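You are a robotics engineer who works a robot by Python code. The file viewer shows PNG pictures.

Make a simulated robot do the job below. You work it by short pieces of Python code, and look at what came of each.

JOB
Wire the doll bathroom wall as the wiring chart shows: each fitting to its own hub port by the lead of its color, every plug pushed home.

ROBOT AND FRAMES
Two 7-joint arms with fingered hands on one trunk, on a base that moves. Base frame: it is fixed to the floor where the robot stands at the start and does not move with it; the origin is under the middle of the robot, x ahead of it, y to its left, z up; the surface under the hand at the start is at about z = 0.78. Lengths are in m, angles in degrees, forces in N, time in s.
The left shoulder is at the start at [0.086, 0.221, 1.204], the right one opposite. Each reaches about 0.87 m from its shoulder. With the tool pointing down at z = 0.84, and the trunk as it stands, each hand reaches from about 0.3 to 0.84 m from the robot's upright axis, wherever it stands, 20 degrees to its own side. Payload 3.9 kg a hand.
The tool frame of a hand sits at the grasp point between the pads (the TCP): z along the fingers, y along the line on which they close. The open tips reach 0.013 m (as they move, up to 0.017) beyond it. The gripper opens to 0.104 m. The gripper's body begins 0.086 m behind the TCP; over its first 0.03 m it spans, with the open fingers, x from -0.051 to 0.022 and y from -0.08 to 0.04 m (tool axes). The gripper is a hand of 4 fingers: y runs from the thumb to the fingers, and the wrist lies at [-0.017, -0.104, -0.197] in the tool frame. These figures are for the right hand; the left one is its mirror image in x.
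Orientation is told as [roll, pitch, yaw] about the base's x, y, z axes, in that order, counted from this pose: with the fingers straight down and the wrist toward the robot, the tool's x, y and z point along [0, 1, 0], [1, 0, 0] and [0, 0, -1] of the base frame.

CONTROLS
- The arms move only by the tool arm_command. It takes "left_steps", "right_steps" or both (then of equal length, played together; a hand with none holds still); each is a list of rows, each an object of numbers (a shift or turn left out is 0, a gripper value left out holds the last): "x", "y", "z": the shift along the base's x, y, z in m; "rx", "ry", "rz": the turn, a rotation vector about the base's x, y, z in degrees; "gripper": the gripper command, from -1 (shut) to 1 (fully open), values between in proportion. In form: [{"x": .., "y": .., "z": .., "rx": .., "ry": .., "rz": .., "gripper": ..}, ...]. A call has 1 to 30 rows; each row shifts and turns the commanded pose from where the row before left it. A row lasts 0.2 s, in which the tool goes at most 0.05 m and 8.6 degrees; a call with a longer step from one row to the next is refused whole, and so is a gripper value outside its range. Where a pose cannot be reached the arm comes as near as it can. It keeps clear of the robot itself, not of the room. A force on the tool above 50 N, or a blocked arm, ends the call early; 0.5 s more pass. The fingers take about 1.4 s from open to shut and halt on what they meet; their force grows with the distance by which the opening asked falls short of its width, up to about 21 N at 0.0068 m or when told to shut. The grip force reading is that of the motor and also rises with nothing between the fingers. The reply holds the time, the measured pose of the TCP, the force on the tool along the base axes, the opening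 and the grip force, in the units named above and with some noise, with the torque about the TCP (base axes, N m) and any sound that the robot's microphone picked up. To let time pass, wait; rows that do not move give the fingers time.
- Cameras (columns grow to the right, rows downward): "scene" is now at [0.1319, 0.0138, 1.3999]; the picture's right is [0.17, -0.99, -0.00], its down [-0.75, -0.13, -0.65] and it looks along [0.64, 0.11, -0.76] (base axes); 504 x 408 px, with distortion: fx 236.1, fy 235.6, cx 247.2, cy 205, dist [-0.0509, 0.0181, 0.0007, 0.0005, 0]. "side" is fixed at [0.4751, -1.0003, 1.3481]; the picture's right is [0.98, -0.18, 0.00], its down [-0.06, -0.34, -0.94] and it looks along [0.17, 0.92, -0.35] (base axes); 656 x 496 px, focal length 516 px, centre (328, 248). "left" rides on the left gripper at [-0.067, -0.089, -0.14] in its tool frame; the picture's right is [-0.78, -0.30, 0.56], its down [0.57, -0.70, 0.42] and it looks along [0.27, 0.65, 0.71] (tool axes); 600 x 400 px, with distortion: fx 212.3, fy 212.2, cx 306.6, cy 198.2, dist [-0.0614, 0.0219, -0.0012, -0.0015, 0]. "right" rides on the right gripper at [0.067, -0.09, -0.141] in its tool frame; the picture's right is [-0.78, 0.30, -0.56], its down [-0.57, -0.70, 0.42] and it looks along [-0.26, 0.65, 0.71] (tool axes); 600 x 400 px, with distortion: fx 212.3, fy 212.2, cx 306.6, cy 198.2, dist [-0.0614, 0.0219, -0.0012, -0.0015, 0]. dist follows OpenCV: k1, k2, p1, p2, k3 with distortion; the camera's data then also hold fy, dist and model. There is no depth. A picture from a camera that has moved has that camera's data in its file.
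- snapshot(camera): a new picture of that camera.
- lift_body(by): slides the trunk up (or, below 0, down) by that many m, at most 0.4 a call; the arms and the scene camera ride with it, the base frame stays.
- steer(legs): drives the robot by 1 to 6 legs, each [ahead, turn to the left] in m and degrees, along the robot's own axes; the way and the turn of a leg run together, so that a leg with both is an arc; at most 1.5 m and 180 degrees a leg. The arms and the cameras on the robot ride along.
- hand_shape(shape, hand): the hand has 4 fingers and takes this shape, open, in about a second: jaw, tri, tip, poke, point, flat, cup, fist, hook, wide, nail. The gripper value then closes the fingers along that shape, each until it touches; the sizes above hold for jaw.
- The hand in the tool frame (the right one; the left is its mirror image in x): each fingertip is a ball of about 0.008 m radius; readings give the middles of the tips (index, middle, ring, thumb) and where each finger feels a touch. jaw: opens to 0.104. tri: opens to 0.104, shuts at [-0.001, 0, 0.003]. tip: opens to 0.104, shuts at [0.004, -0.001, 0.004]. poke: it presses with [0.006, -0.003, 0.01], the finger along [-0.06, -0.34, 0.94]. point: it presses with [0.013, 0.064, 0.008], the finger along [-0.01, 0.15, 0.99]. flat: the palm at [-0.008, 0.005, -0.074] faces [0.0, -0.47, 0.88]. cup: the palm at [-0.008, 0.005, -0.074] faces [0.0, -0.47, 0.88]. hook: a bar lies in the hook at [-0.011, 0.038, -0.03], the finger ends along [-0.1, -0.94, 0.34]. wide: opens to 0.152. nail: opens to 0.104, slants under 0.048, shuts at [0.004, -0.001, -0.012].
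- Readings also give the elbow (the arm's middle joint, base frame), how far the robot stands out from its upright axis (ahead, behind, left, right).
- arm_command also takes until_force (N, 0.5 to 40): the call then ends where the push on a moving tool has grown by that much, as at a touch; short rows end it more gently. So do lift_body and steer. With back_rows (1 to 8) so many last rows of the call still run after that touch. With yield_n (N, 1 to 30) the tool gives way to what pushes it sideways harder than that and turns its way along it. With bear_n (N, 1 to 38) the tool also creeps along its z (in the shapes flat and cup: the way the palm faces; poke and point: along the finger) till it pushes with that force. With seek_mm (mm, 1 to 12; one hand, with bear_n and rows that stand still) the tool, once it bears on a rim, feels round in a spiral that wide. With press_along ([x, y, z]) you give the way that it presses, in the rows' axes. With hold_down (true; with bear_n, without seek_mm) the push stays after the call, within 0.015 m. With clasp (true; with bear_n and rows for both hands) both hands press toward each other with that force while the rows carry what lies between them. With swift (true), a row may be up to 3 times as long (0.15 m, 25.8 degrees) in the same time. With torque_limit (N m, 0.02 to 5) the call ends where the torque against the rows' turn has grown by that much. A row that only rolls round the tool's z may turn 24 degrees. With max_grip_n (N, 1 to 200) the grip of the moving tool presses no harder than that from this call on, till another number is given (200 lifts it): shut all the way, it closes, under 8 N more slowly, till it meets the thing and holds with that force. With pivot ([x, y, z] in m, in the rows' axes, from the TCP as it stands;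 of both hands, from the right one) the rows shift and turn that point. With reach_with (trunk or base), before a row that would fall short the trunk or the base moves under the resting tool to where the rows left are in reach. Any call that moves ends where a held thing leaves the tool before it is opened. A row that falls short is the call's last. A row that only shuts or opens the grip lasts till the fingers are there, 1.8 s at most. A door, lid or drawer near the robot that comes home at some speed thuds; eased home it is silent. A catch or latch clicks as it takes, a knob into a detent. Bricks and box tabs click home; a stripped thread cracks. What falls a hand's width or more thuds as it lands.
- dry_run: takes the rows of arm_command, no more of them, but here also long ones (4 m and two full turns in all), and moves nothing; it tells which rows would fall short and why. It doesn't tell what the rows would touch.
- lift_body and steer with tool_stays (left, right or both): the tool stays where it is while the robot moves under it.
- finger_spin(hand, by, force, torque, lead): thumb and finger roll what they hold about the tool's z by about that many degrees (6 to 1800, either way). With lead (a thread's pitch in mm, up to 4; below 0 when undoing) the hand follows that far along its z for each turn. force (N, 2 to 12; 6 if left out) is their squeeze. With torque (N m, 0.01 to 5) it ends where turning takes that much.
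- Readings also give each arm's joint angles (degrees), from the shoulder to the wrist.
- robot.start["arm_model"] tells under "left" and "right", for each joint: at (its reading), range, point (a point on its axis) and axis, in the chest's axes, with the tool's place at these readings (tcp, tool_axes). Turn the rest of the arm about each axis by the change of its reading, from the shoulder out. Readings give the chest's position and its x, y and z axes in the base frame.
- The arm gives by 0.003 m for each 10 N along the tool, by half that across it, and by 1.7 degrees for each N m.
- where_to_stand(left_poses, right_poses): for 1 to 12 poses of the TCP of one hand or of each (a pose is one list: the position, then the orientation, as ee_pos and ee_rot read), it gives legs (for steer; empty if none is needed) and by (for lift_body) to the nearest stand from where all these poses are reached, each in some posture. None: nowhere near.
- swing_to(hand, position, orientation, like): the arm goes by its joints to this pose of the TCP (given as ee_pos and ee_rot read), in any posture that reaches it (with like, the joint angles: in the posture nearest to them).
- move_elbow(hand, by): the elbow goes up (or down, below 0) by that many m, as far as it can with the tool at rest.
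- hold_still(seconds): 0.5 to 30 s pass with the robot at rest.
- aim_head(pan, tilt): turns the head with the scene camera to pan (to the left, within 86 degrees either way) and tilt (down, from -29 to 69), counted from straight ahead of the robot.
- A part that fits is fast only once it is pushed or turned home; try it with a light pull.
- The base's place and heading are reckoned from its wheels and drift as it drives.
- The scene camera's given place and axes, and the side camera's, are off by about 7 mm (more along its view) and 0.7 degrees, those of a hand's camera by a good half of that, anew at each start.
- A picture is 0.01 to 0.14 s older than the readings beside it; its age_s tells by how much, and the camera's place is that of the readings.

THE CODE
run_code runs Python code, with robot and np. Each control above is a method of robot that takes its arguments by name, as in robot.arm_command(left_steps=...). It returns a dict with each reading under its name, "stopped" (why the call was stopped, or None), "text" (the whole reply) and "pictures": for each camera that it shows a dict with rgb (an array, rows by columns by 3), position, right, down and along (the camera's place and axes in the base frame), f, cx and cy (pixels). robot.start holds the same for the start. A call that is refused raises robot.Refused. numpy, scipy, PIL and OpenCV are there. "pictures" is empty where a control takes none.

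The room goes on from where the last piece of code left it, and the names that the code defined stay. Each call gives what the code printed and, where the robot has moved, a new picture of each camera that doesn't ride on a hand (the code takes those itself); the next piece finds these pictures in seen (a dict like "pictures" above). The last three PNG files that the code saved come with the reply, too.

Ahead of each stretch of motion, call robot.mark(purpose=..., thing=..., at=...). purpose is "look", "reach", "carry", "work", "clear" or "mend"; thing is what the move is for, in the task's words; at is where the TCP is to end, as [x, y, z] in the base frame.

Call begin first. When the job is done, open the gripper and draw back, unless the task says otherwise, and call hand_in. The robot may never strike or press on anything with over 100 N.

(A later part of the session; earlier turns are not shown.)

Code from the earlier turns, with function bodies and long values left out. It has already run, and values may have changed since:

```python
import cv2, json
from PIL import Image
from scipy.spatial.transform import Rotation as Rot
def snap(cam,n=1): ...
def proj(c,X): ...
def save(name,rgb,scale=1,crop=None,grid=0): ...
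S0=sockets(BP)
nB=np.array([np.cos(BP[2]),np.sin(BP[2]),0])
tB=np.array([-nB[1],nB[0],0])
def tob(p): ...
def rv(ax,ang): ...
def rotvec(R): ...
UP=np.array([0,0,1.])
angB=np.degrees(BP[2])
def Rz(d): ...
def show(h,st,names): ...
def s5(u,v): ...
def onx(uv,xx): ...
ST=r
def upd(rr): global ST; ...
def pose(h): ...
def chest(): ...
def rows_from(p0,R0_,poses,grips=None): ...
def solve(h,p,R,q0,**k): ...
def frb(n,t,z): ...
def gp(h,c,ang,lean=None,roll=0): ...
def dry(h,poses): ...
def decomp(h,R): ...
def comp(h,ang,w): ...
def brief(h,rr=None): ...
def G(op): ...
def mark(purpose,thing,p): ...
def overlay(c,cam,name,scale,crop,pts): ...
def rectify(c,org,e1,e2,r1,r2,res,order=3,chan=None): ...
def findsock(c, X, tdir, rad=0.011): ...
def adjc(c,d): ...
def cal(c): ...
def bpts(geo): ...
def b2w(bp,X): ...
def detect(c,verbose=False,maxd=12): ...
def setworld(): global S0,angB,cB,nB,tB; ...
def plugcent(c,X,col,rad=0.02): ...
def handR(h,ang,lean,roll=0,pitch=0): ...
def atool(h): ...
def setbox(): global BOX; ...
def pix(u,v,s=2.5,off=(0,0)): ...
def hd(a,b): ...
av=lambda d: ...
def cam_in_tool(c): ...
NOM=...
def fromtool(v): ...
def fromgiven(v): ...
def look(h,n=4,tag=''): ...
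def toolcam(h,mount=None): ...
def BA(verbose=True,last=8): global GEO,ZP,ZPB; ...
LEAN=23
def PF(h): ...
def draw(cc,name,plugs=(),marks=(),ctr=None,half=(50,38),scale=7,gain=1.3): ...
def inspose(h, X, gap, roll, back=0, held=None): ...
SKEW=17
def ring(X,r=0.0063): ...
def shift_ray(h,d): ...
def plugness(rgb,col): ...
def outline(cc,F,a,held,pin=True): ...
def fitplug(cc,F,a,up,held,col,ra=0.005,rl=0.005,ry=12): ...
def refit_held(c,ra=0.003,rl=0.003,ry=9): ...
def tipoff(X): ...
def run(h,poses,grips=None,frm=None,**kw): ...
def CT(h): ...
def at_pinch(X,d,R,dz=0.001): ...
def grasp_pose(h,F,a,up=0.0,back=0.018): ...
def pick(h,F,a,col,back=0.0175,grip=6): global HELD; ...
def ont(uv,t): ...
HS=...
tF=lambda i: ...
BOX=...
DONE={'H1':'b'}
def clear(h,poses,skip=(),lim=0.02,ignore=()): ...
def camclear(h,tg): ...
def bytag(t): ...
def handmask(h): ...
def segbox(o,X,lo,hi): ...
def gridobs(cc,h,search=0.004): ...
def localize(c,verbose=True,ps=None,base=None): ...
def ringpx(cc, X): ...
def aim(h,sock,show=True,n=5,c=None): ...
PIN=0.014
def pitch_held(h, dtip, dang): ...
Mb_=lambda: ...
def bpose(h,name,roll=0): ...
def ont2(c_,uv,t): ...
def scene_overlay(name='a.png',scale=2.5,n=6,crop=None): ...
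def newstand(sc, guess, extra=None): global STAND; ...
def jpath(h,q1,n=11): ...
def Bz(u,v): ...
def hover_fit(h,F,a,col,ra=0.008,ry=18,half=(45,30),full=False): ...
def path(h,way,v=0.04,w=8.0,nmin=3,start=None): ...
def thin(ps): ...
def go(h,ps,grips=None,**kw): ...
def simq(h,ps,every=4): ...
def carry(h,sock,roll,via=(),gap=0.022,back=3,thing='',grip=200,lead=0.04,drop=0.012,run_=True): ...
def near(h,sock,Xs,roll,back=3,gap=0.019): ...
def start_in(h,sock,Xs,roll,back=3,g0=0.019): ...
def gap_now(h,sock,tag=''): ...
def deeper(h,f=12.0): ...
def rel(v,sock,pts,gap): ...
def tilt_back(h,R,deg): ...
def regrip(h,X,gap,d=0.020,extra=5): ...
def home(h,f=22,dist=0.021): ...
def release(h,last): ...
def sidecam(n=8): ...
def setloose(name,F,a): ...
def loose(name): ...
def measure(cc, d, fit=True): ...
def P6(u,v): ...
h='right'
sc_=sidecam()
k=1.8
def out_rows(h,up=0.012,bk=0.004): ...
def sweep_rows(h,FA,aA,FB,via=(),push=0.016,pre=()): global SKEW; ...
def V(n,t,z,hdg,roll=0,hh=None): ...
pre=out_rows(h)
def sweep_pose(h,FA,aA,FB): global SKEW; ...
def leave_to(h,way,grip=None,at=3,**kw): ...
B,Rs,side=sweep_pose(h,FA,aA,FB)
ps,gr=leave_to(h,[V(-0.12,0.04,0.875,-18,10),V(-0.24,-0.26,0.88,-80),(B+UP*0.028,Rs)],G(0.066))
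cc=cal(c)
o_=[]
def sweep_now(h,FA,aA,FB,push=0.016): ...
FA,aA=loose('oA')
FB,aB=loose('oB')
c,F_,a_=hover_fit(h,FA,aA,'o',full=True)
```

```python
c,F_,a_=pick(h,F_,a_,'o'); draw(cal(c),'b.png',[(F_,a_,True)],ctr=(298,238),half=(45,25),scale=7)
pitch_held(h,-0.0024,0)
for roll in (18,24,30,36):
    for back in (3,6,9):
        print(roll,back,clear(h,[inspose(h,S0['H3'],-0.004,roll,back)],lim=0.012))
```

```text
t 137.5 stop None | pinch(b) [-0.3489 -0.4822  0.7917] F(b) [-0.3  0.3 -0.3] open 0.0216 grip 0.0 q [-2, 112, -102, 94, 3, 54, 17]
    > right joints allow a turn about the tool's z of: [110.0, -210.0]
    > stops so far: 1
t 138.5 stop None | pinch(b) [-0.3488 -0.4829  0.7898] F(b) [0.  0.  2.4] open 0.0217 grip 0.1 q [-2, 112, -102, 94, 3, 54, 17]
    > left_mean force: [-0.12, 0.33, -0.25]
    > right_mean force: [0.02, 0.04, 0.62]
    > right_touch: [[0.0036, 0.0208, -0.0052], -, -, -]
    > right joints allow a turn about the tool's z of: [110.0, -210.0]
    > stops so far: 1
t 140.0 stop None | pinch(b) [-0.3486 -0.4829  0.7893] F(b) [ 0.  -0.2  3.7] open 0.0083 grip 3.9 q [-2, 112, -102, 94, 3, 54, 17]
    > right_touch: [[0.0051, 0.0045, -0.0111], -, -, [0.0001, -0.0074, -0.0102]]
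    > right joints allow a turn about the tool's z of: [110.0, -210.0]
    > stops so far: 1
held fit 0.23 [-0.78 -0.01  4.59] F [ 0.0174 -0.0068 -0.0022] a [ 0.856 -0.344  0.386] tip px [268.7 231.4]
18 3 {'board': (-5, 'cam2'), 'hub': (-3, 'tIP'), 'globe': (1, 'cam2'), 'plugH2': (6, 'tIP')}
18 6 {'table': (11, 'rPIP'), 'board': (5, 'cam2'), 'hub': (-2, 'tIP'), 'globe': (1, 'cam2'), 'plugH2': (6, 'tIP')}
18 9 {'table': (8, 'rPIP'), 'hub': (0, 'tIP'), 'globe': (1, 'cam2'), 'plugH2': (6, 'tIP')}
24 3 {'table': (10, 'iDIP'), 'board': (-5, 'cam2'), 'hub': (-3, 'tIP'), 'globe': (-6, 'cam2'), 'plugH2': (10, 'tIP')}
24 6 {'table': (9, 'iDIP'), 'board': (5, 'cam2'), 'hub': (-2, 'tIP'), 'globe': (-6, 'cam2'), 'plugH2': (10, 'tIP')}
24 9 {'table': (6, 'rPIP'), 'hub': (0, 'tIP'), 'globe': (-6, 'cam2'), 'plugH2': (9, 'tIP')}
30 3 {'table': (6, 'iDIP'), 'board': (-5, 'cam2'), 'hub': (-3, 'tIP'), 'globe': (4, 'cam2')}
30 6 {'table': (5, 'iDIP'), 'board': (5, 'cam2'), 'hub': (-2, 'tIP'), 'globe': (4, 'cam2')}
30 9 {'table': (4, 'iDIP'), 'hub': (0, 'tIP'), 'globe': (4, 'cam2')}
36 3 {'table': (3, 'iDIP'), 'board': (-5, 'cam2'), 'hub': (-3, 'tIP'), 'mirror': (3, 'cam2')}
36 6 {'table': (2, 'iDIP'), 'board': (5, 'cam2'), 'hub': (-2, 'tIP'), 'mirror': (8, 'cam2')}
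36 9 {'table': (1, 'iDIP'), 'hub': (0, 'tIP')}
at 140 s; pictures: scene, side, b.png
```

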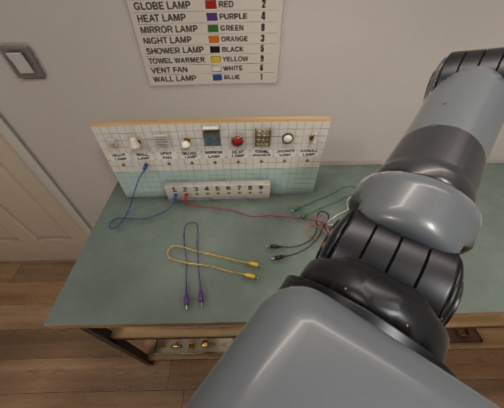

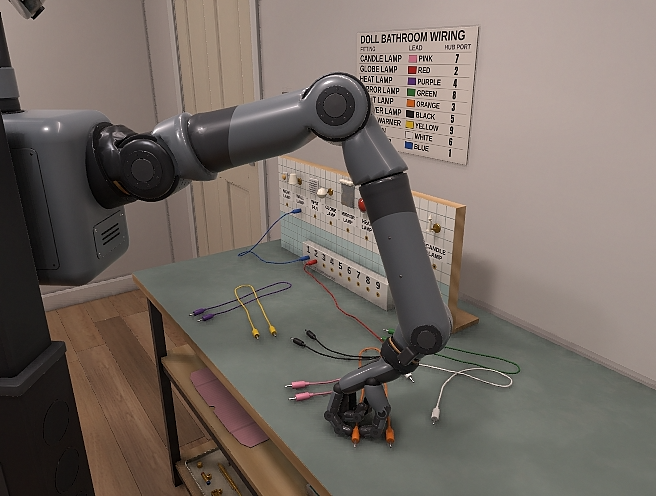

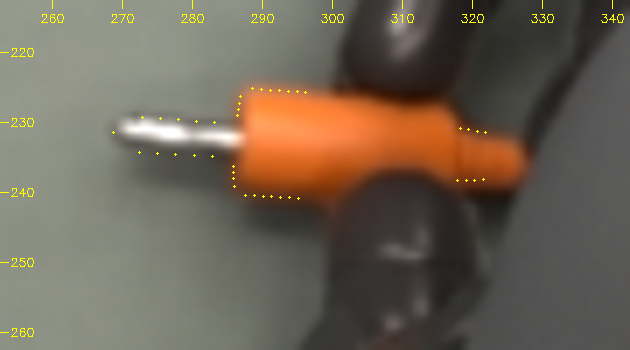

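```python
for b in BOX: print(b[0],np.round(b[1],3),np.round(b[2],3),b[3])
for s in HS: print(s[0],np.round(s[1],3),s[2])
for roll in (12,15,18,21,27,30,33):
    print(roll,clear(h,[inspose(h,S0['H3'],g,roll,7) for g in (-0.004,0.004,0.012,0.02)],lim=0.012),camclear(h,inspose(h,S0['H3'],-0.004,roll,7)))
```

```text
table [-0.45 -1.7   0.74] [0.17 0.42 0.78] 0
board [ 0.   -0.35  0.7 ] [0.02 0.35 1.07] 0
hub [-0.024 -0.186  0.7  ] [0.    0.186 0.848] 0
wall [ 0.165 -2.     0.   ] [0.3 2.  2. ] 0
night [-0.008  0.298  1.01 ] [0.    0.31  1.024] 0.008
walllamp [-0.022  0.228  1.019] [0.    0.228 1.03 ] 0.013
vent [-0.006  0.132  0.998] [0.    0.172 1.04 ] 0
globe [-0.029  0.076  1.018] [0.    0.076 1.018] 0.0135
mirror [-0.004 -0.02   0.99 ] [0.   0.02 1.05] 0
mbar [-0.01  -0.02   1.055] [0.    0.02  1.055] 0.006
heat [-0.008 -0.076  1.017] [ 0.    -0.076  1.017] 0.017
towel [-0.015 -0.175  0.993] [ 0.    -0.129  1.054] 0
shower [ 0.    -0.228  1.017] [ 0.    -0.228  1.017] 0.017
candle [-0.022 -0.304  1.016] [ 0.    -0.304  1.043] 0.008
idx [ 0.008  0.016 -0.012] 0.008
thb [ 0.001 -0.018 -0.012] 0.008
iDIP [ 0.009  0.033 -0.015] 0.008
tIP [ 0.    -0.041 -0.018] 0.009
iPIP [ 0.011  0.047 -0.036] 0.01
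rPIP [-0.036  0.033 -0.033] 0.009
rDIP [-0.033  0.005 -0.034] 0.009
mDIP [-0.011  0.008 -0.028] 0.009
mPIP [-0.011  0.034 -0.033] 0.009
iMCP [ 0.012  0.032 -0.08 ] 0.013
iprox [ 0.011  0.04  -0.058] 0.01
rMCP [-0.037  0.032 -0.08 ] 0.014
tMCP [ 0.    -0.046 -0.05 ] 0.013
cam [ 0.069 -0.094 -0.145] 0.013
cam2 [ 0.072 -0.103 -0.155] 0.013
tbase [ 0.    -0.028 -0.09 ] 0.015
tmeta [ 0.    -0.037 -0.07 ] 0.015
palm [ 0.008  0.    -0.095] 0.014
palm2 [ 0.005 -0.03  -0.11 ] 0.015
flange [-0.017 -0.06  -0.14 ] 0.034
wrist [-0.017 -0.104 -0.197] 0.045
brkt [ 0.04  -0.08  -0.145] 0.01
12 {'table': (10, 'rPIP'), 'board': (8, 'cam2'), 'hub': (-1, 'tIP'), 'vent': (12, 'cam2'), 'plugH2': (0, 'tIP')} [[-0.022, 0.108, 0.981], [-0.05, 0.107, 0.965]]
15 {'table': (9, 'rPIP'), 'board': (8, 'cam2'), 'hub': (-1, 'tIP'), 'globe': (9, 'cam2'), 'plugH2': (2, 'tIP')} [[-0.022, 0.099, 0.983], [-0.05, 0.099, 0.967]]
18 {'table': (8, 'rPIP'), 'board': (8, 'cam2'), 'hub': (-1, 'tIP'), 'globe': (1, 'cam2'), 'plugH2': (4, 'tIP')} [[-0.022, 0.09, 0.983], [-0.05, 0.091, 0.968]]
21 {'table': (7, 'rPIP'), 'board': (8, 'cam2'), 'hub': (-1, 'tIP'), 'globe': (-5, 'cam2'), 'plugH2': (6, 'tIP')} [[-0.022, 0.081, 0.984], [-0.05, 0.083, 0.968]]
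27 {'table': (4, 'iDIP'), 'board': (8, 'cam2'), 'hub': (-1, 'tIP'), 'globe': (-3, 'cam2'), 'plugH2': (10, 'tIP')} [[-0.022, 0.063, 0.984], [-0.05, 0.066, 0.968]]
30 {'table': (3, 'iDIP'), 'board': (8, 'cam2'), 'hub': (-1, 'tIP'), 'globe': (4, 'cam2'), 'plugH2': (12, 'tIP')} [[-0.022, 0.054, 0.983], [-0.05, 0.058, 0.967]]
33 {'table': (1, 'iDIP'), 'board': (8, 'cam2'), 'hub': (-1, 'tIP'), 'globe': (12, 'cam2')} [[-0.022, 0.045, 0.981], [-0.05, 0.05, 0.966]]
at 140 s; pictures: none, as the robot has not moved
```

```python
roll,back=16,4
via=[V(-0.31,-0.42,0.85,-115),V(-0.19,-0.15,0.87,-50,6)]
tg=carry(h,'H3',roll,via,gap=0.022,back=back,thing='orange lead to hub port 3')
c,Xs=aim(h,'H3'); save('a.png',c['rgb'],1.5,grid=50)
```

```text
22 path {'table': (13, 'iDIP'), 'globe': (8, 'cam2'), 'plugH2': (5, 'tIP')} | in {'table': (13, 'iDIP'), 'board': (9, 'cam2'), 'hub': (8, 'tIP'), 'globe': (7, 'cam2'), 'plugH2': (4, 'tIP')}
t 144.9 stop None | pinch(b) [-0.0636  0.0763  0.81  ] F(b) [-0.1  0.3  0.6] open 0.0044 grip 9.7 q [51, 55, -59, 59, -119, 89, 6]
    > right_touch: [[0.0048, 0.0026, -0.0101], -, -, [0.002, -0.0072, -0.0109]]
    > right joints allow a turn about the tool's z of: [170.0, -120.0]
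    > stops so far: 1
held fit 0.19 [-0.35  0.15 -1.91] F [ 0.0175 -0.0079 -0.0043] a [ 0.868 -0.313  0.386] tip px [269.2 231.1]
loc [] lines 74 inl 62 shift(b) [ 1.9  -1.17 -0.41] rot [ 0.09 -0.12  0.13] res 
tip - socket [-7.06 -1.16 -1.38] axis [-1.4  3.3] ring off (np.float64(-0.01), np.float64(-2.29))
at 145 s; pictures: scene, side, b.png, a.png
```

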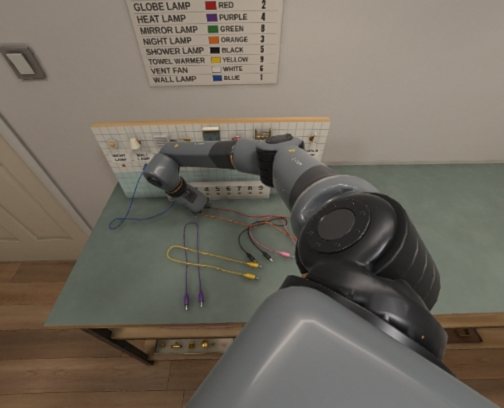

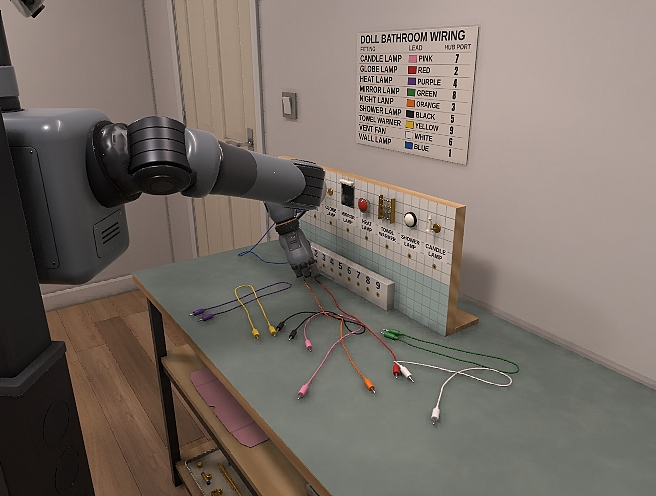

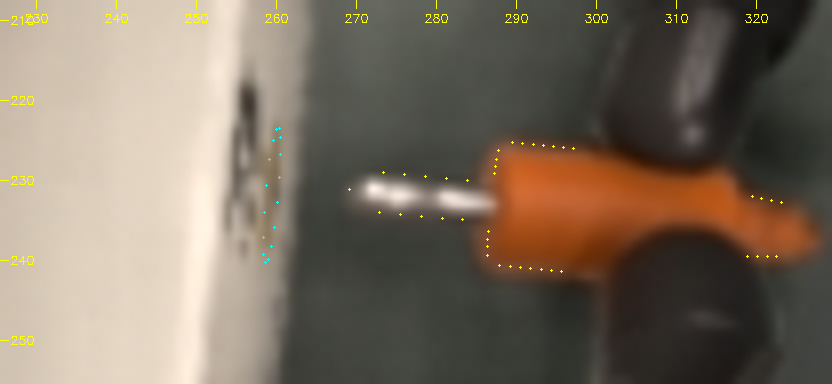

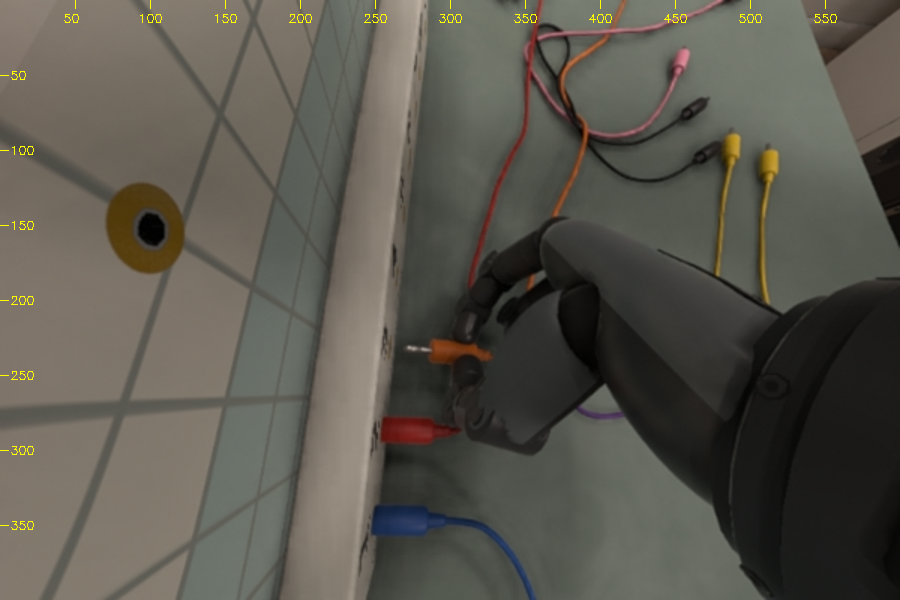

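```python
mark('work','orange plug into hub port 3',inspose(h,Xs,0,roll,back)[0])
off,Xs=start_in(h,'H3',Xs,roll,back)
```

```text
t 146.7 stop stopped in row 6 (right hand): the force on the tool changed by as much as was asked; the commanded pose now lies on the row's line, as far along as the tool got | pinch(b) [-0.0532  0.0775  0.8113] F(b) [-1.1  0.  -0.2] open 0.0044 grip 15.3 q [51, 55, -59, 58, -120, 87, 4]
    > right_touch: [[0.0057, 0.0032, -0.0094], -, -, [0.0012, -0.0054, -0.0104]]
    > right joints allow a turn about the tool's z of: [170.0, -120.0]
    > stops so far: 1
    > stopped in row 6 (right hand): the force on the tool changed by as much as was asked; the commanded pose now lies on the row's line, as far along as the tool got
by reading [3.35 1.02 0.45]
held fit 0.19 [-0.36 -0.41 -1.37] F [ 0.0174 -0.0074 -0.0045] a [ 0.876 -0.291  0.386] tip px [269.7 230.2]
by picture [ 2.1  -0.35  0.04]
at 147 s; pictures: scene, side, b.png
```

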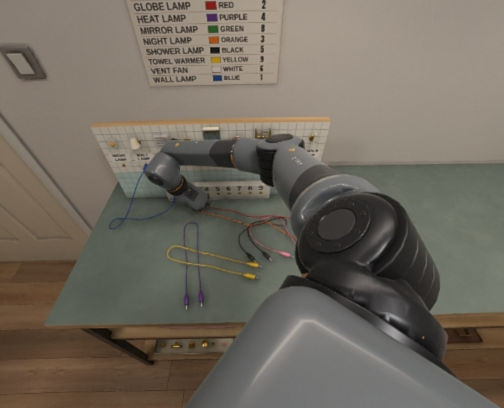

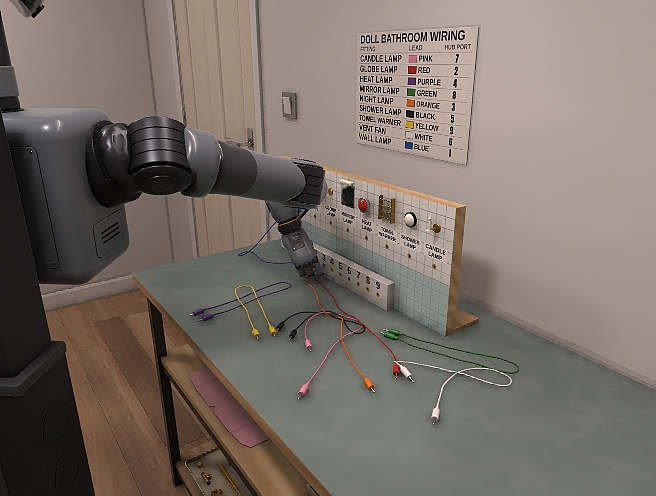

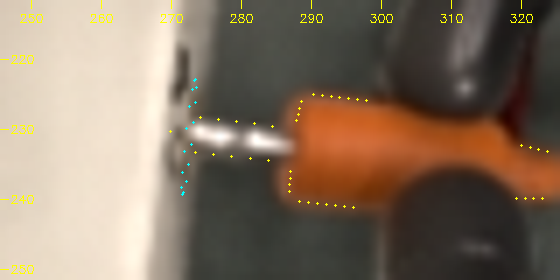

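```python
def home2(h,Xs,depth,tilt=3.0,f=22,over=0.009):
    p,R=pose(h); dist=PIN-depth+over; n=int(np.ceil(dist/0.003)); ps=[]
    cv_=R@(NOM[h][0]-CT(h)); ax=np.cross(nB,cv_); ax/=np.linalg.norm(ax); piv=Xs-nB*0.004
    for i in range(1,n+1):
        s=i/n; Q=rv(ax,np.radians(tilt*min(1,s*1.3))); ps.append((piv+Q@(p+nB*dist*s-piv),Q@R))
    print('end clear',clear(h,[(ps[-1][0]-nB*(over-0.004),ps[-1][1])],lim=0.01))
    rr=run(h,ps,until_force=f); return rr,(None if rr['stopped'] else ps[-1])
rr,last=home2(h,Xs,off[0]*1e-3)
g,Xs2,im=gap_now(h,'H3'); Image.fromarray(im).save('b.png')
```

```text
end clear {'table': (10, 'rPIP'), 'hub': (1, 'tIP'), 'globe': (8, 'cam2'), 'plugH2': (4, 'tIP')}
t 148.5 stop None | pinch(b) [-0.0409  0.0752  0.8116] F(b) [-18.9  -1.7  -1.2] open 0.0038 grip 20.9 q [52, 54, -60, 57, -122, 86, 3]
    > right_touch: [[0.0044, 0.0034, -0.01], -, -, [-0.0034, -0.0043, -0.0123]]
    > right joints allow a turn about the tool's z of: [180.0, -120.0]
    > stops so far: 1
gap mm 9.3 fit 0.15 [-4.3 -0.5  2.5]
at 149 s; pictures: scene, side, b.png
```

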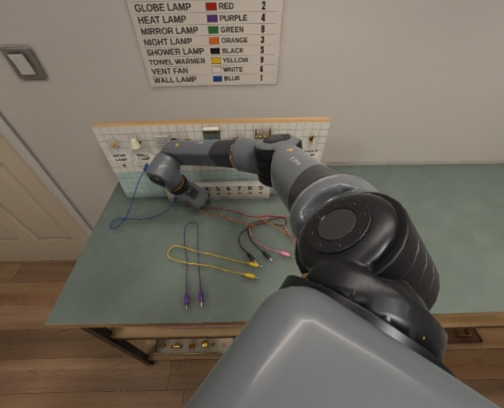

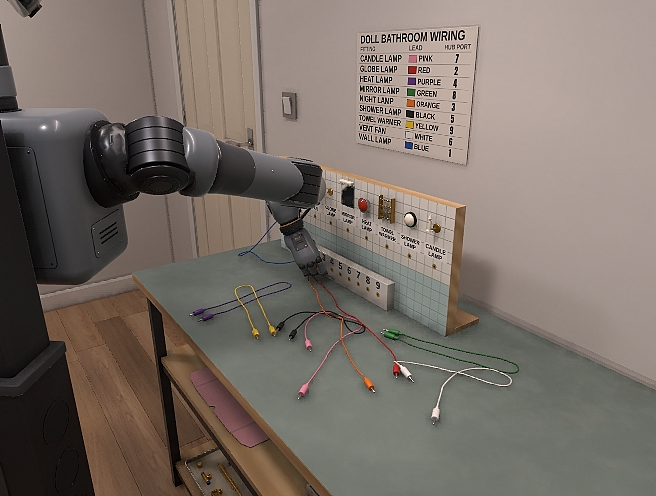

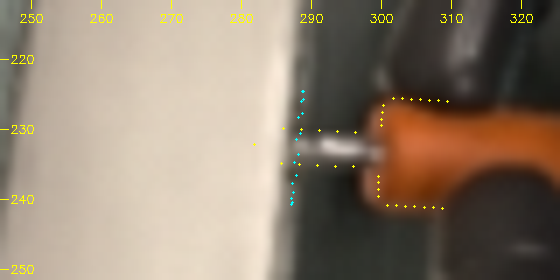

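```python
def regrip(h,X,gap,d=0.020,extra=5,last=None,dz=0.0015):
    p,R=pose(h)
    if last: R=last[1]
    R2=tilt_back(h,R,extra); t1=at_pinch(X,gap+d,R2,dz); p1=p-nB*0.0015; Rm=tilt_back(h,R,extra/2)
    print(clear(h,[(t1[0]+nB*(gap+0.004),R2)]))
    pre=[((last[0]+p1)/2,R)] if last else []
    run(h,pre+[(p1,R),(p1,R),((p1+t1[0])/2,Rm),t1,t1],[None]*len(pre)+[None,G(0.018),None,None,-1],frm=last,max_grip_n=200)
regrip(h,Xs2,0.008,extra=1,last=last,dz=0.001)
g,Xs2,im=gap_now(h,'H3'); Image.fromarray(im).save('b.png')
```

```text
{'table': (10, 'rPIP'), 'board': (19, 'cam'), 'hub': (5, 'tIP'), 'globe': (7, 'cam2'), 'plugH2': (5, 'tIP')}
t 152.2 stop None | pinch(b) [-0.0523  0.0735  0.8108] F(b) [ 0.3 -0.7 -0.6] open 0.0064 grip 21.0 q [51, 56, -60, 62, -122, 86, 7]
    > right_touch: [[0.0059, 0.0031, -0.0126], -, -, [0.0022, -0.0077, -0.0131]]
    > right joints allow a turn about the tool's z of: [170.0, -120.0]
    > stops so far: 1
gap mm 11.3 fit 0.18 [-6.3 -1.8  2.9]
at 152 s; pictures: scene, side, b.png
```

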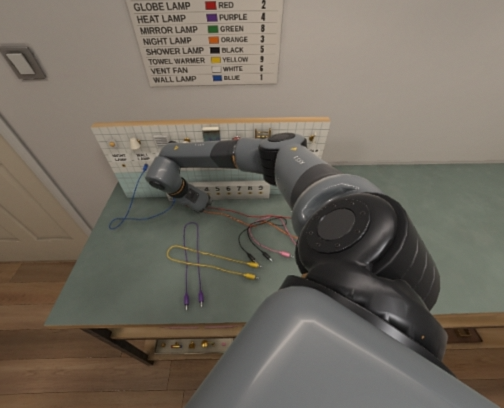

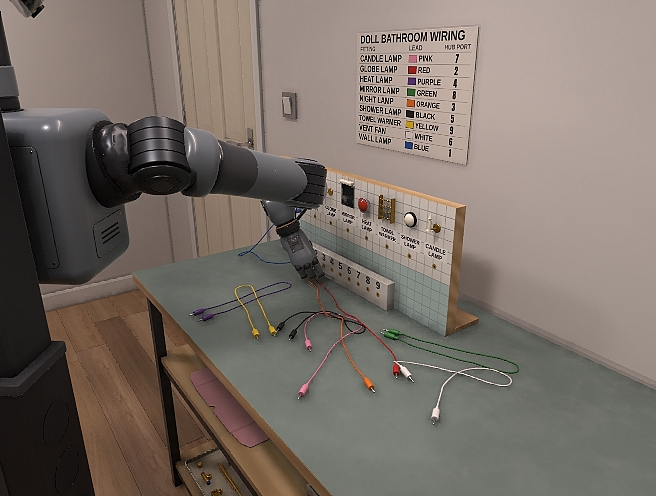

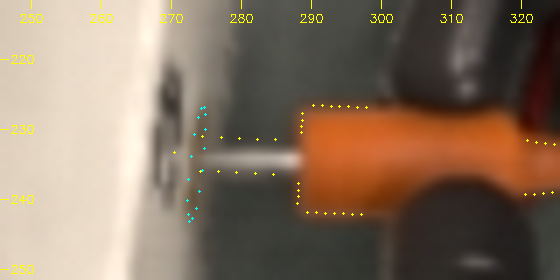

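```python
deeper(h,12.0); print(ST[h+'_wrist_torque'])
g,Xs2,im=gap_now(h,'H3'); Image.fromarray(im).save('b.png')
```

```text
t 154.2 stop stopped in row 6 (right hand): the force on the tool changed by as much as was asked; the commanded pose now lies on the row's line, as far along as the tool got | pinch(b) [-0.0468  0.0744  0.8123] F(b) [-3.9  0.4  0.6] open 0.0059 grip 21.0 q [51, 55, -60, 60, -122, 86, 6]
    > right_touch: [[0.0059, 0.0031, -0.0116], -, -, [-0.0004, -0.0073, -0.0135]]
    > right joints allow a turn about the tool's z of: [360.0, -120.0]
    > stops so far: 1
    > stopped in row 6 (right hand): the force on the tool changed by as much as was asked; the commanded pose now lies on the row's line, as far along as the tool got
[-0.01, -0.01, -0.06]
gap mm 6.6 fit 0.19 [-1.6 -1.1  6. ]
at 154 s; pictures: scene, side, b.png
```

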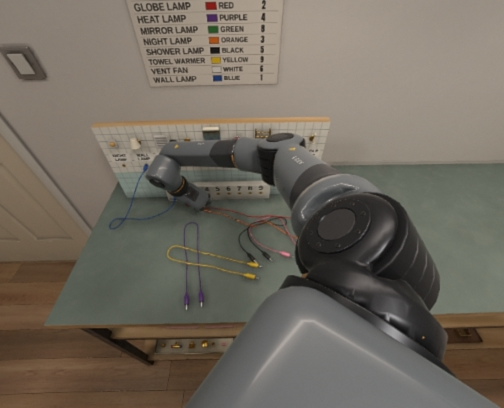

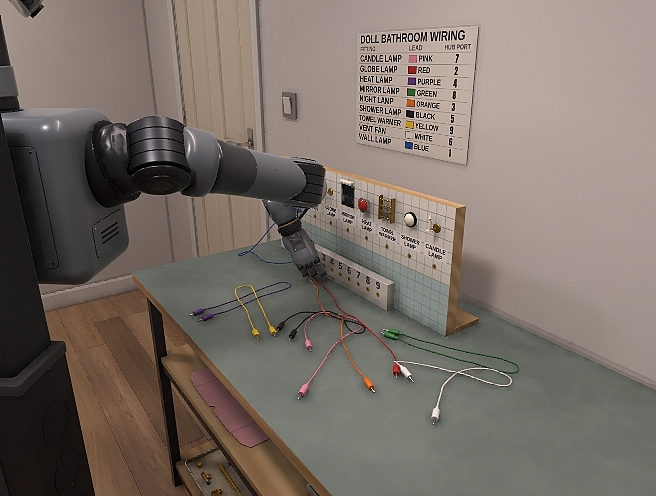

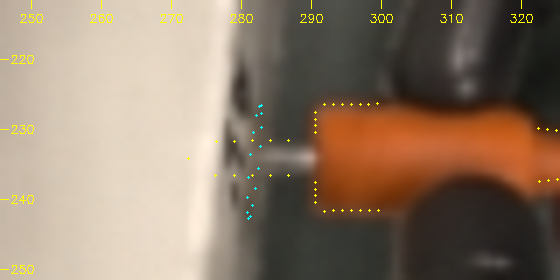

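```python
rr,last=home(h,22,0.019)
g,Xs2,im=gap_now(h,'H3'); Image.fromarray(im).save('b.png')
```

```text
t 155.9 stop None | pinch(b) [-0.035   0.0762  0.8125] F(b) [-17.7  -0.1  -0.2] open 0.0062 grip 21.3 q [52, 54, -60, 56, -122, 85, 4]
    > right_touch: [[0.006, 0.0024, -0.0122], -, -, [-0.0015, -0.0062, -0.0146]]
    > right joints allow a turn about the tool's z of: [180.0, -120.0]
    > heard: snap
    > stops so far: 1
gap mm 0.4 fit 0.21 [ 4.6 -1.3  2.7]
at 156 s; pictures: scene, side, b.png
```

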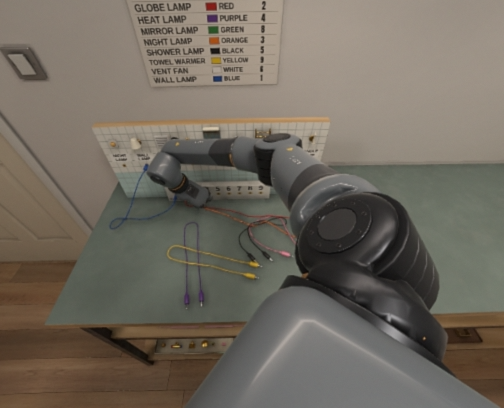

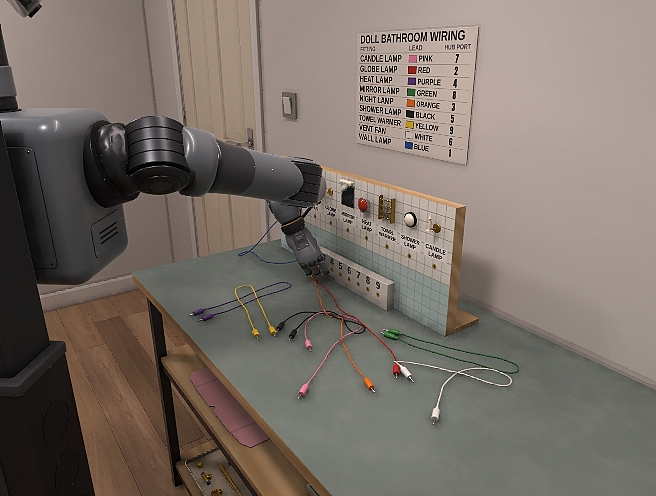

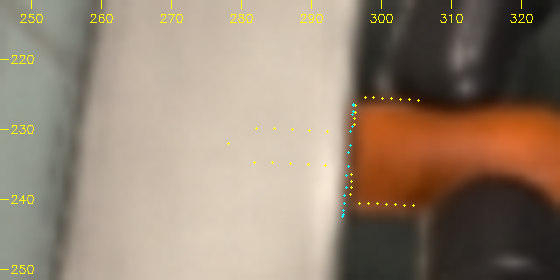

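```python
DONE['H3']='o'
sc_=sidecam(); save('a.png',sc_['rgb'],4,(170,260,450,430),20)
o_=measure(sc_,{'uA':(np.array([212.5,315.5]),np.array([197.5,320])),'uB':(np.array([204,309.5]),np.array([189,314.5]))})
draw(sc_,'b.png',o_,half=(40,30),scale=8)
```

```text
uA [-0.399  0.025] -171 0.29 [ 0.5 -0.2  8.5]
uB [-0.405  0.063] -175 0.28 [ 1.7 -0.5 -0.1]
at 156 s; pictures: a.png, b.png
```

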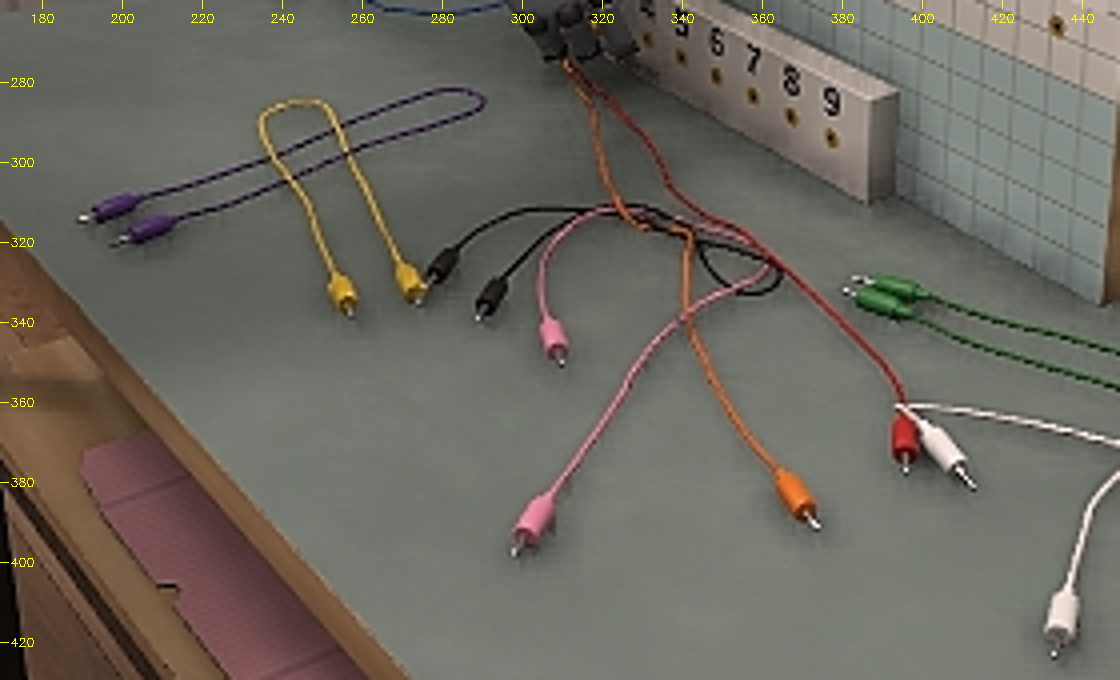

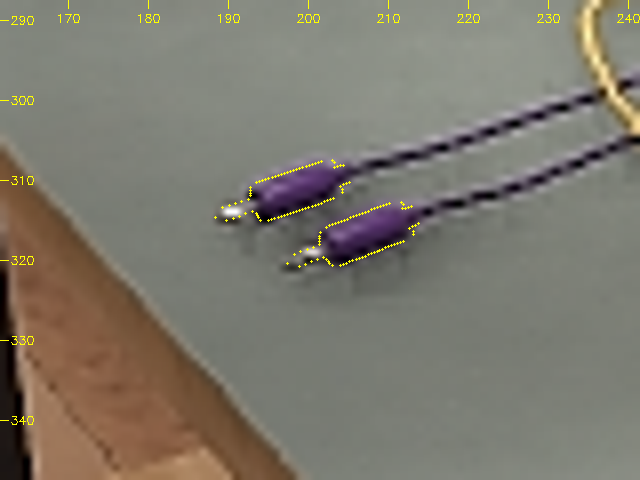

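```python
FA,aA=loose('uB'); FB,aB=loose('uA')
aA=av(-171+angB)
B,Rs,side=sweep_pose(h,FA,aA,FB)
way=[V(-0.13,0.07,0.875,-22,8),V(-0.29,0.08,0.875,-105),(B+UP*0.028,Rs)]
ps,gr=leave_to(h,way,G(0.066),at=8)
print(len(ps),clear(h,ps),dry(h,thin(ps))[:300]); simq(h,ps)
```

```text
25 {'table': (16, 'rPIP'), 'board': (14, 'cam2'), 'hub': (1, 'tIP'), 'globe': (0, 'cam'), 'plugH2': (11, 'tIP'), 'plugH3': (1, 'mDIP')} every row is in reach
right fingertips at the last pose, as now bent (base frame): [[0.373, 0.156, 0.834], [0.408, 0.163, 0.867], [0.427, 0.171, 0.866], [0.392, 0.145, 0.833]]
3 [62, 60, -76, 64, -108, 88, 12] 0.0 el [-0.24 -0.16  1.17] wr [-0.14  0.14  1.04]
7 [70, 56, -87, 63, -84, 99, 39] 0.0 el [-0.25 -0.13  1.18] wr [-0.17  0.18  1.06]
11 [70, 57, -91, 64, -64, 94, 67] 0.0 el [-0.24 -0.14  1.18] wr [-0.16  0.17  1.05]
15 [64, 65, -88, 75, -53, 80, 94] 0.0 el [-0.24 -0.18  1.18] wr [-0.17  0.13  1.05]
19 [55, 76, -85, 94, -48, 54, 118] 0.0 el [-0.24 -0.25  1.18] wr [-0.21  0.06  1.03]
23 [52, 82, -93, 111, -51, 21, 142] 0.0 el [-0.25 -0.28  1.19] wr [-0.29  0.    1.  ]
24 [55, 83, -97, 112, -51, 17, 144] 0.0 el [-0.25 -0.28  1.2 ] wr [-0.3 -0.   1. ]
at 156 s; pictures: scene, side
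```

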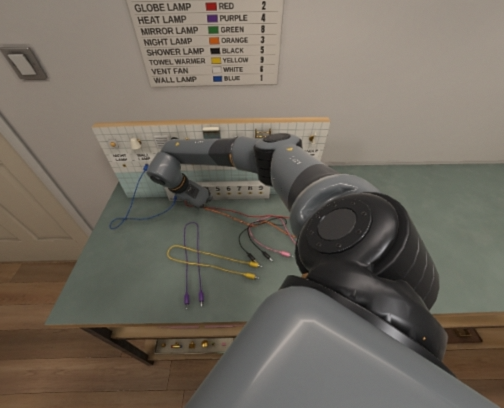

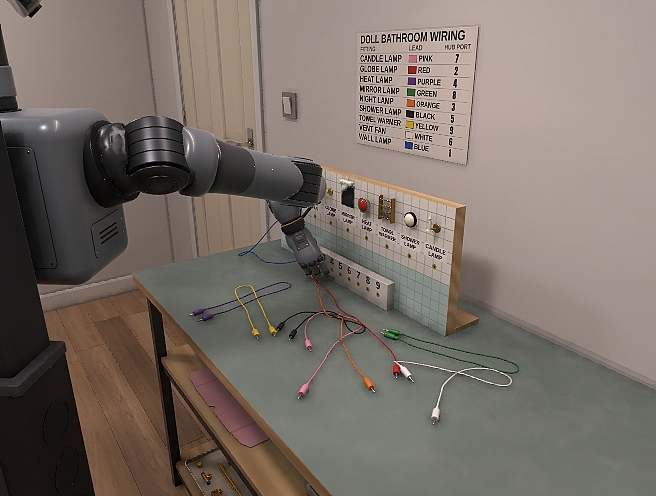

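```python
def out_rows(h,tt=0.0):
    p,R=pose(h); return [(p+UP*u-nB*b+tB*tt*s,R) for u,b,s in ((0.005,0.002,0),(0.011,0.007,0),(0.016,0.021,0.5),(0.024,0.045,1))]
way=[V(-0.14,0.08,0.868,-18,8),V(-0.29,0.08,0.875,-105),(B+UP*0.028,Rs)]
ps,gr=leave_to(h,way,G(0.066),at=8); print(clear(h,ps))
mark('clear','orange lead, hub port 3',ps[3][0]); release(h,last)
ps,gr=leave_to(h,way,G(0.066),at=8)
mark('reach','purple lead',grasp_pose(h,FA,aA)[0])
go(h,ps,gr)
def over_pair(h,nA,nB_,col):
    c=look(h,tag='over '+col); cc=cal(c); o_=[]
    for nm in (nA,nB_):
        F,a=loose(nm); F_,a_,s_,x_=fitplug(cc,F,a,UP,False,col,0.008,0.008,12); print(nm,round(s_,2),x_.round(1)); o_.append((F_,a_,False))
    draw(cc,'b.png',o_,ctr=proj(cc,(o_[0][0]+o_[1][0])/2)[0],half=(70,45),scale=5); save('a.png',c['rgb'],1.5,grid=50); detect(c); return o_
o_=over_pair(h,'uB','uA','u')
```

```text
{'table': (16, 'rPIP'), 'board': (14, 'cam2'), 'hub': (1, 'tIP'), 'globe': (1, 'cam2'), 'plugH2': (10, 'tIP'), 'plugH3': (0, 'mDIP')}
t 157.6 stop None | pinch(b) [-0.034   0.0761  0.8132] F(b) [-1.6 -0.6  3.5] open 0.0222 grip 0.0 q [52, 55, -60, 57, -122, 85, 3]
    > right_touch: [-, [-0.0136, 0.0044, -0.021], -, [0.0046, -0.0417, -0.0143]]
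    > right joints allow a turn about the tool's z of: [180.0, -120.0]
    > the right forearm leant on something, up to 4 N
    > stops so far: 1
t 163.2 stop None | pinch(b) [-0.3914  0.0871  0.8318] F(b) [1.  0.1 0.6] open 0.0657 grip 0.1 q [20, 76, -52, 110, -79, 34, 162]
    > right joints allow a turn about the tool's z of: [0.0, -340.0]
    > stops so far: 1
uB 0.15 [2.1 0.9 3.3]
uA 0.25 [ 2.2 -0.7 -0. ]
at 163 s; pictures: scene, side, b.png, a.png
```

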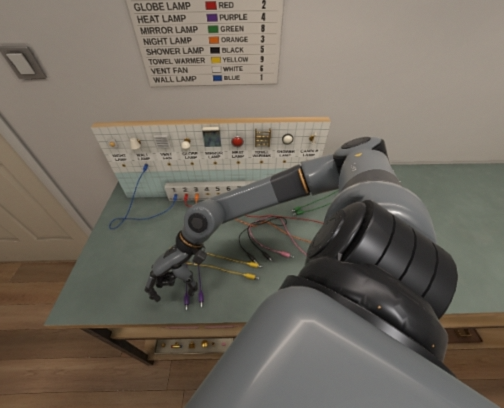

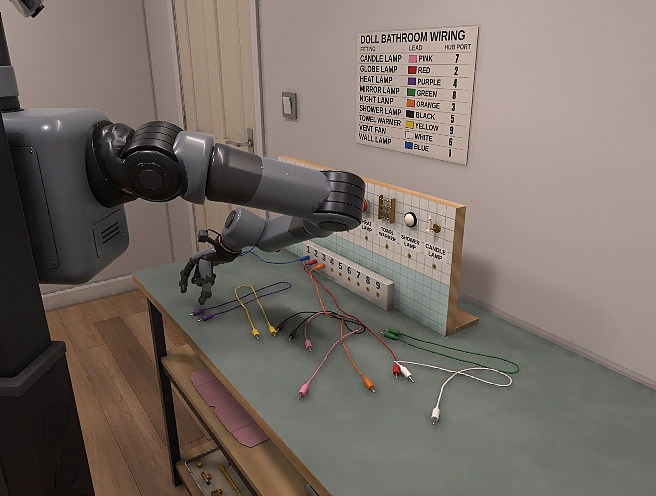

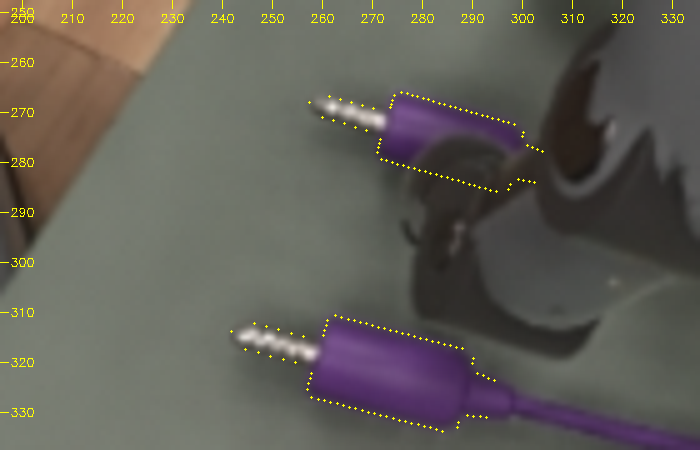

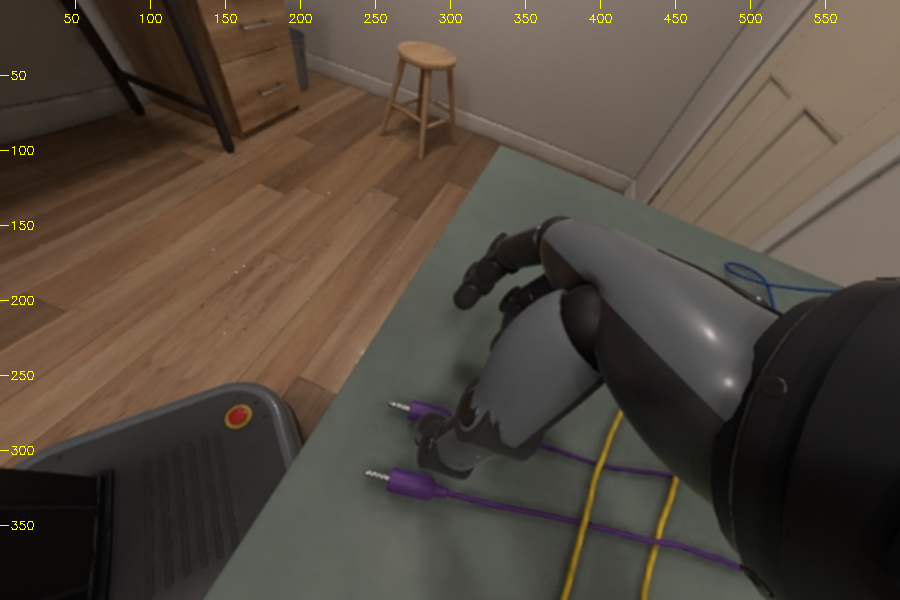

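```python
setloose('uB',*o_[0][:2]); setloose('uA',*o_[1][:2])
print(tob(np.array(ST['right_elbow'])))
sc_=sidecam(); p,R=pose(h)
crop=(170,210,270,320); s=8
a=save(None,sc_['rgb']*1.3,s,crop,10)
for nm,c_,r_ in HS:
    X=p+R@np.array(c_); uv=proj(sc_,X)[0]; d=np.linalg.norm(X-sc_['position'])
    cv2.circle(a,(int((uv[0]-crop[0]+.5)*s),int((uv[1]-crop[1]+.5)*s)),int(r_*516/d*s),(0,255,255),1)
Image.fromarray(a).save('a.png')
s2=snap('scene',6); save('b.png',s2['rgb'],6,(95,110,255,215),10)
```

```text
[-0.27126434 -0.32089652  1.1225    ]
at 163 s; pictures: a.png, b.png
```

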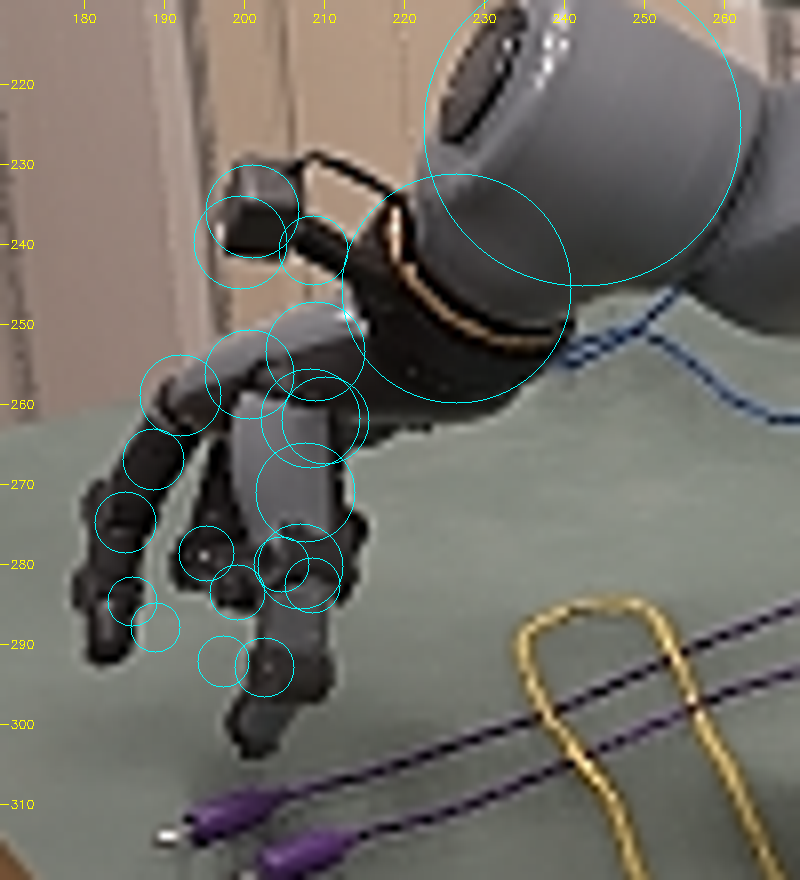

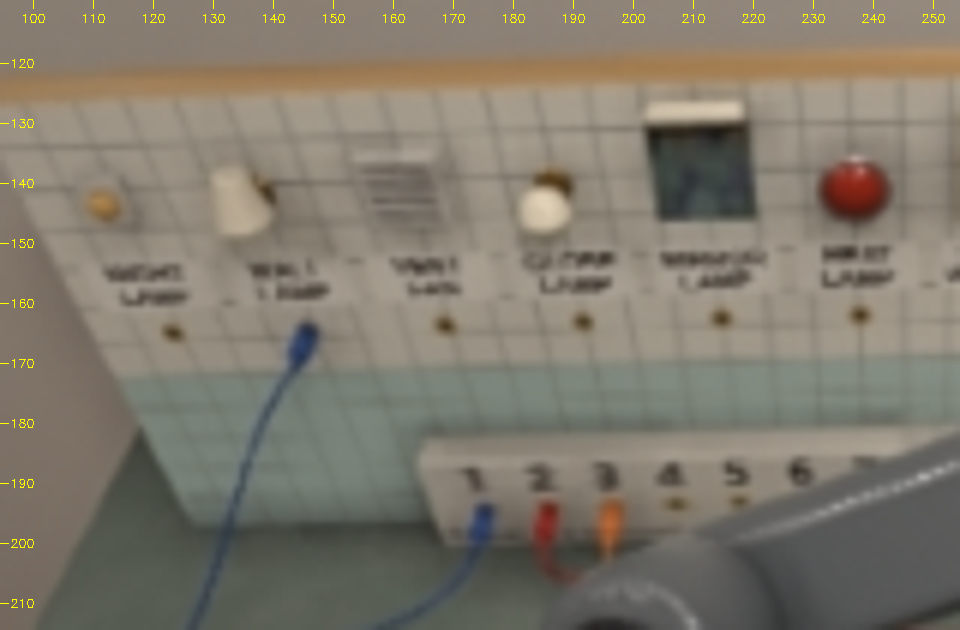

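```python
HS=[(nm,c_,r_+0.003 if nm in('cam','cam2') else r_) for nm,c_,r_ in HS]
FA,aA=loose('uB'); FB,aB=loose('uA')
sweep_now(h,FA,aA,FB,push=0.018)
c,F_,a_=hover_fit(h,FA,aA,'u',full=True)
```

```text
t 165.8 stop None | pinch(b) [-0.3872  0.0648  0.808 ] F(b) [1.1 0.8 0.1] open 0.0234 grip 0.0 q [48, 84, -91, 114, -76, 15, 174]
    > right joints allow a turn about the tool's z of: [0.0, 0.0]
    > stops so far: 1
plug fit 0.19 [-1.2  1.8  1.2] face(b) [-0.4053  0.0606  0.786 ] heading(b) -170.6
at 166 s; pictures: scene, side, b.png, a.png
```

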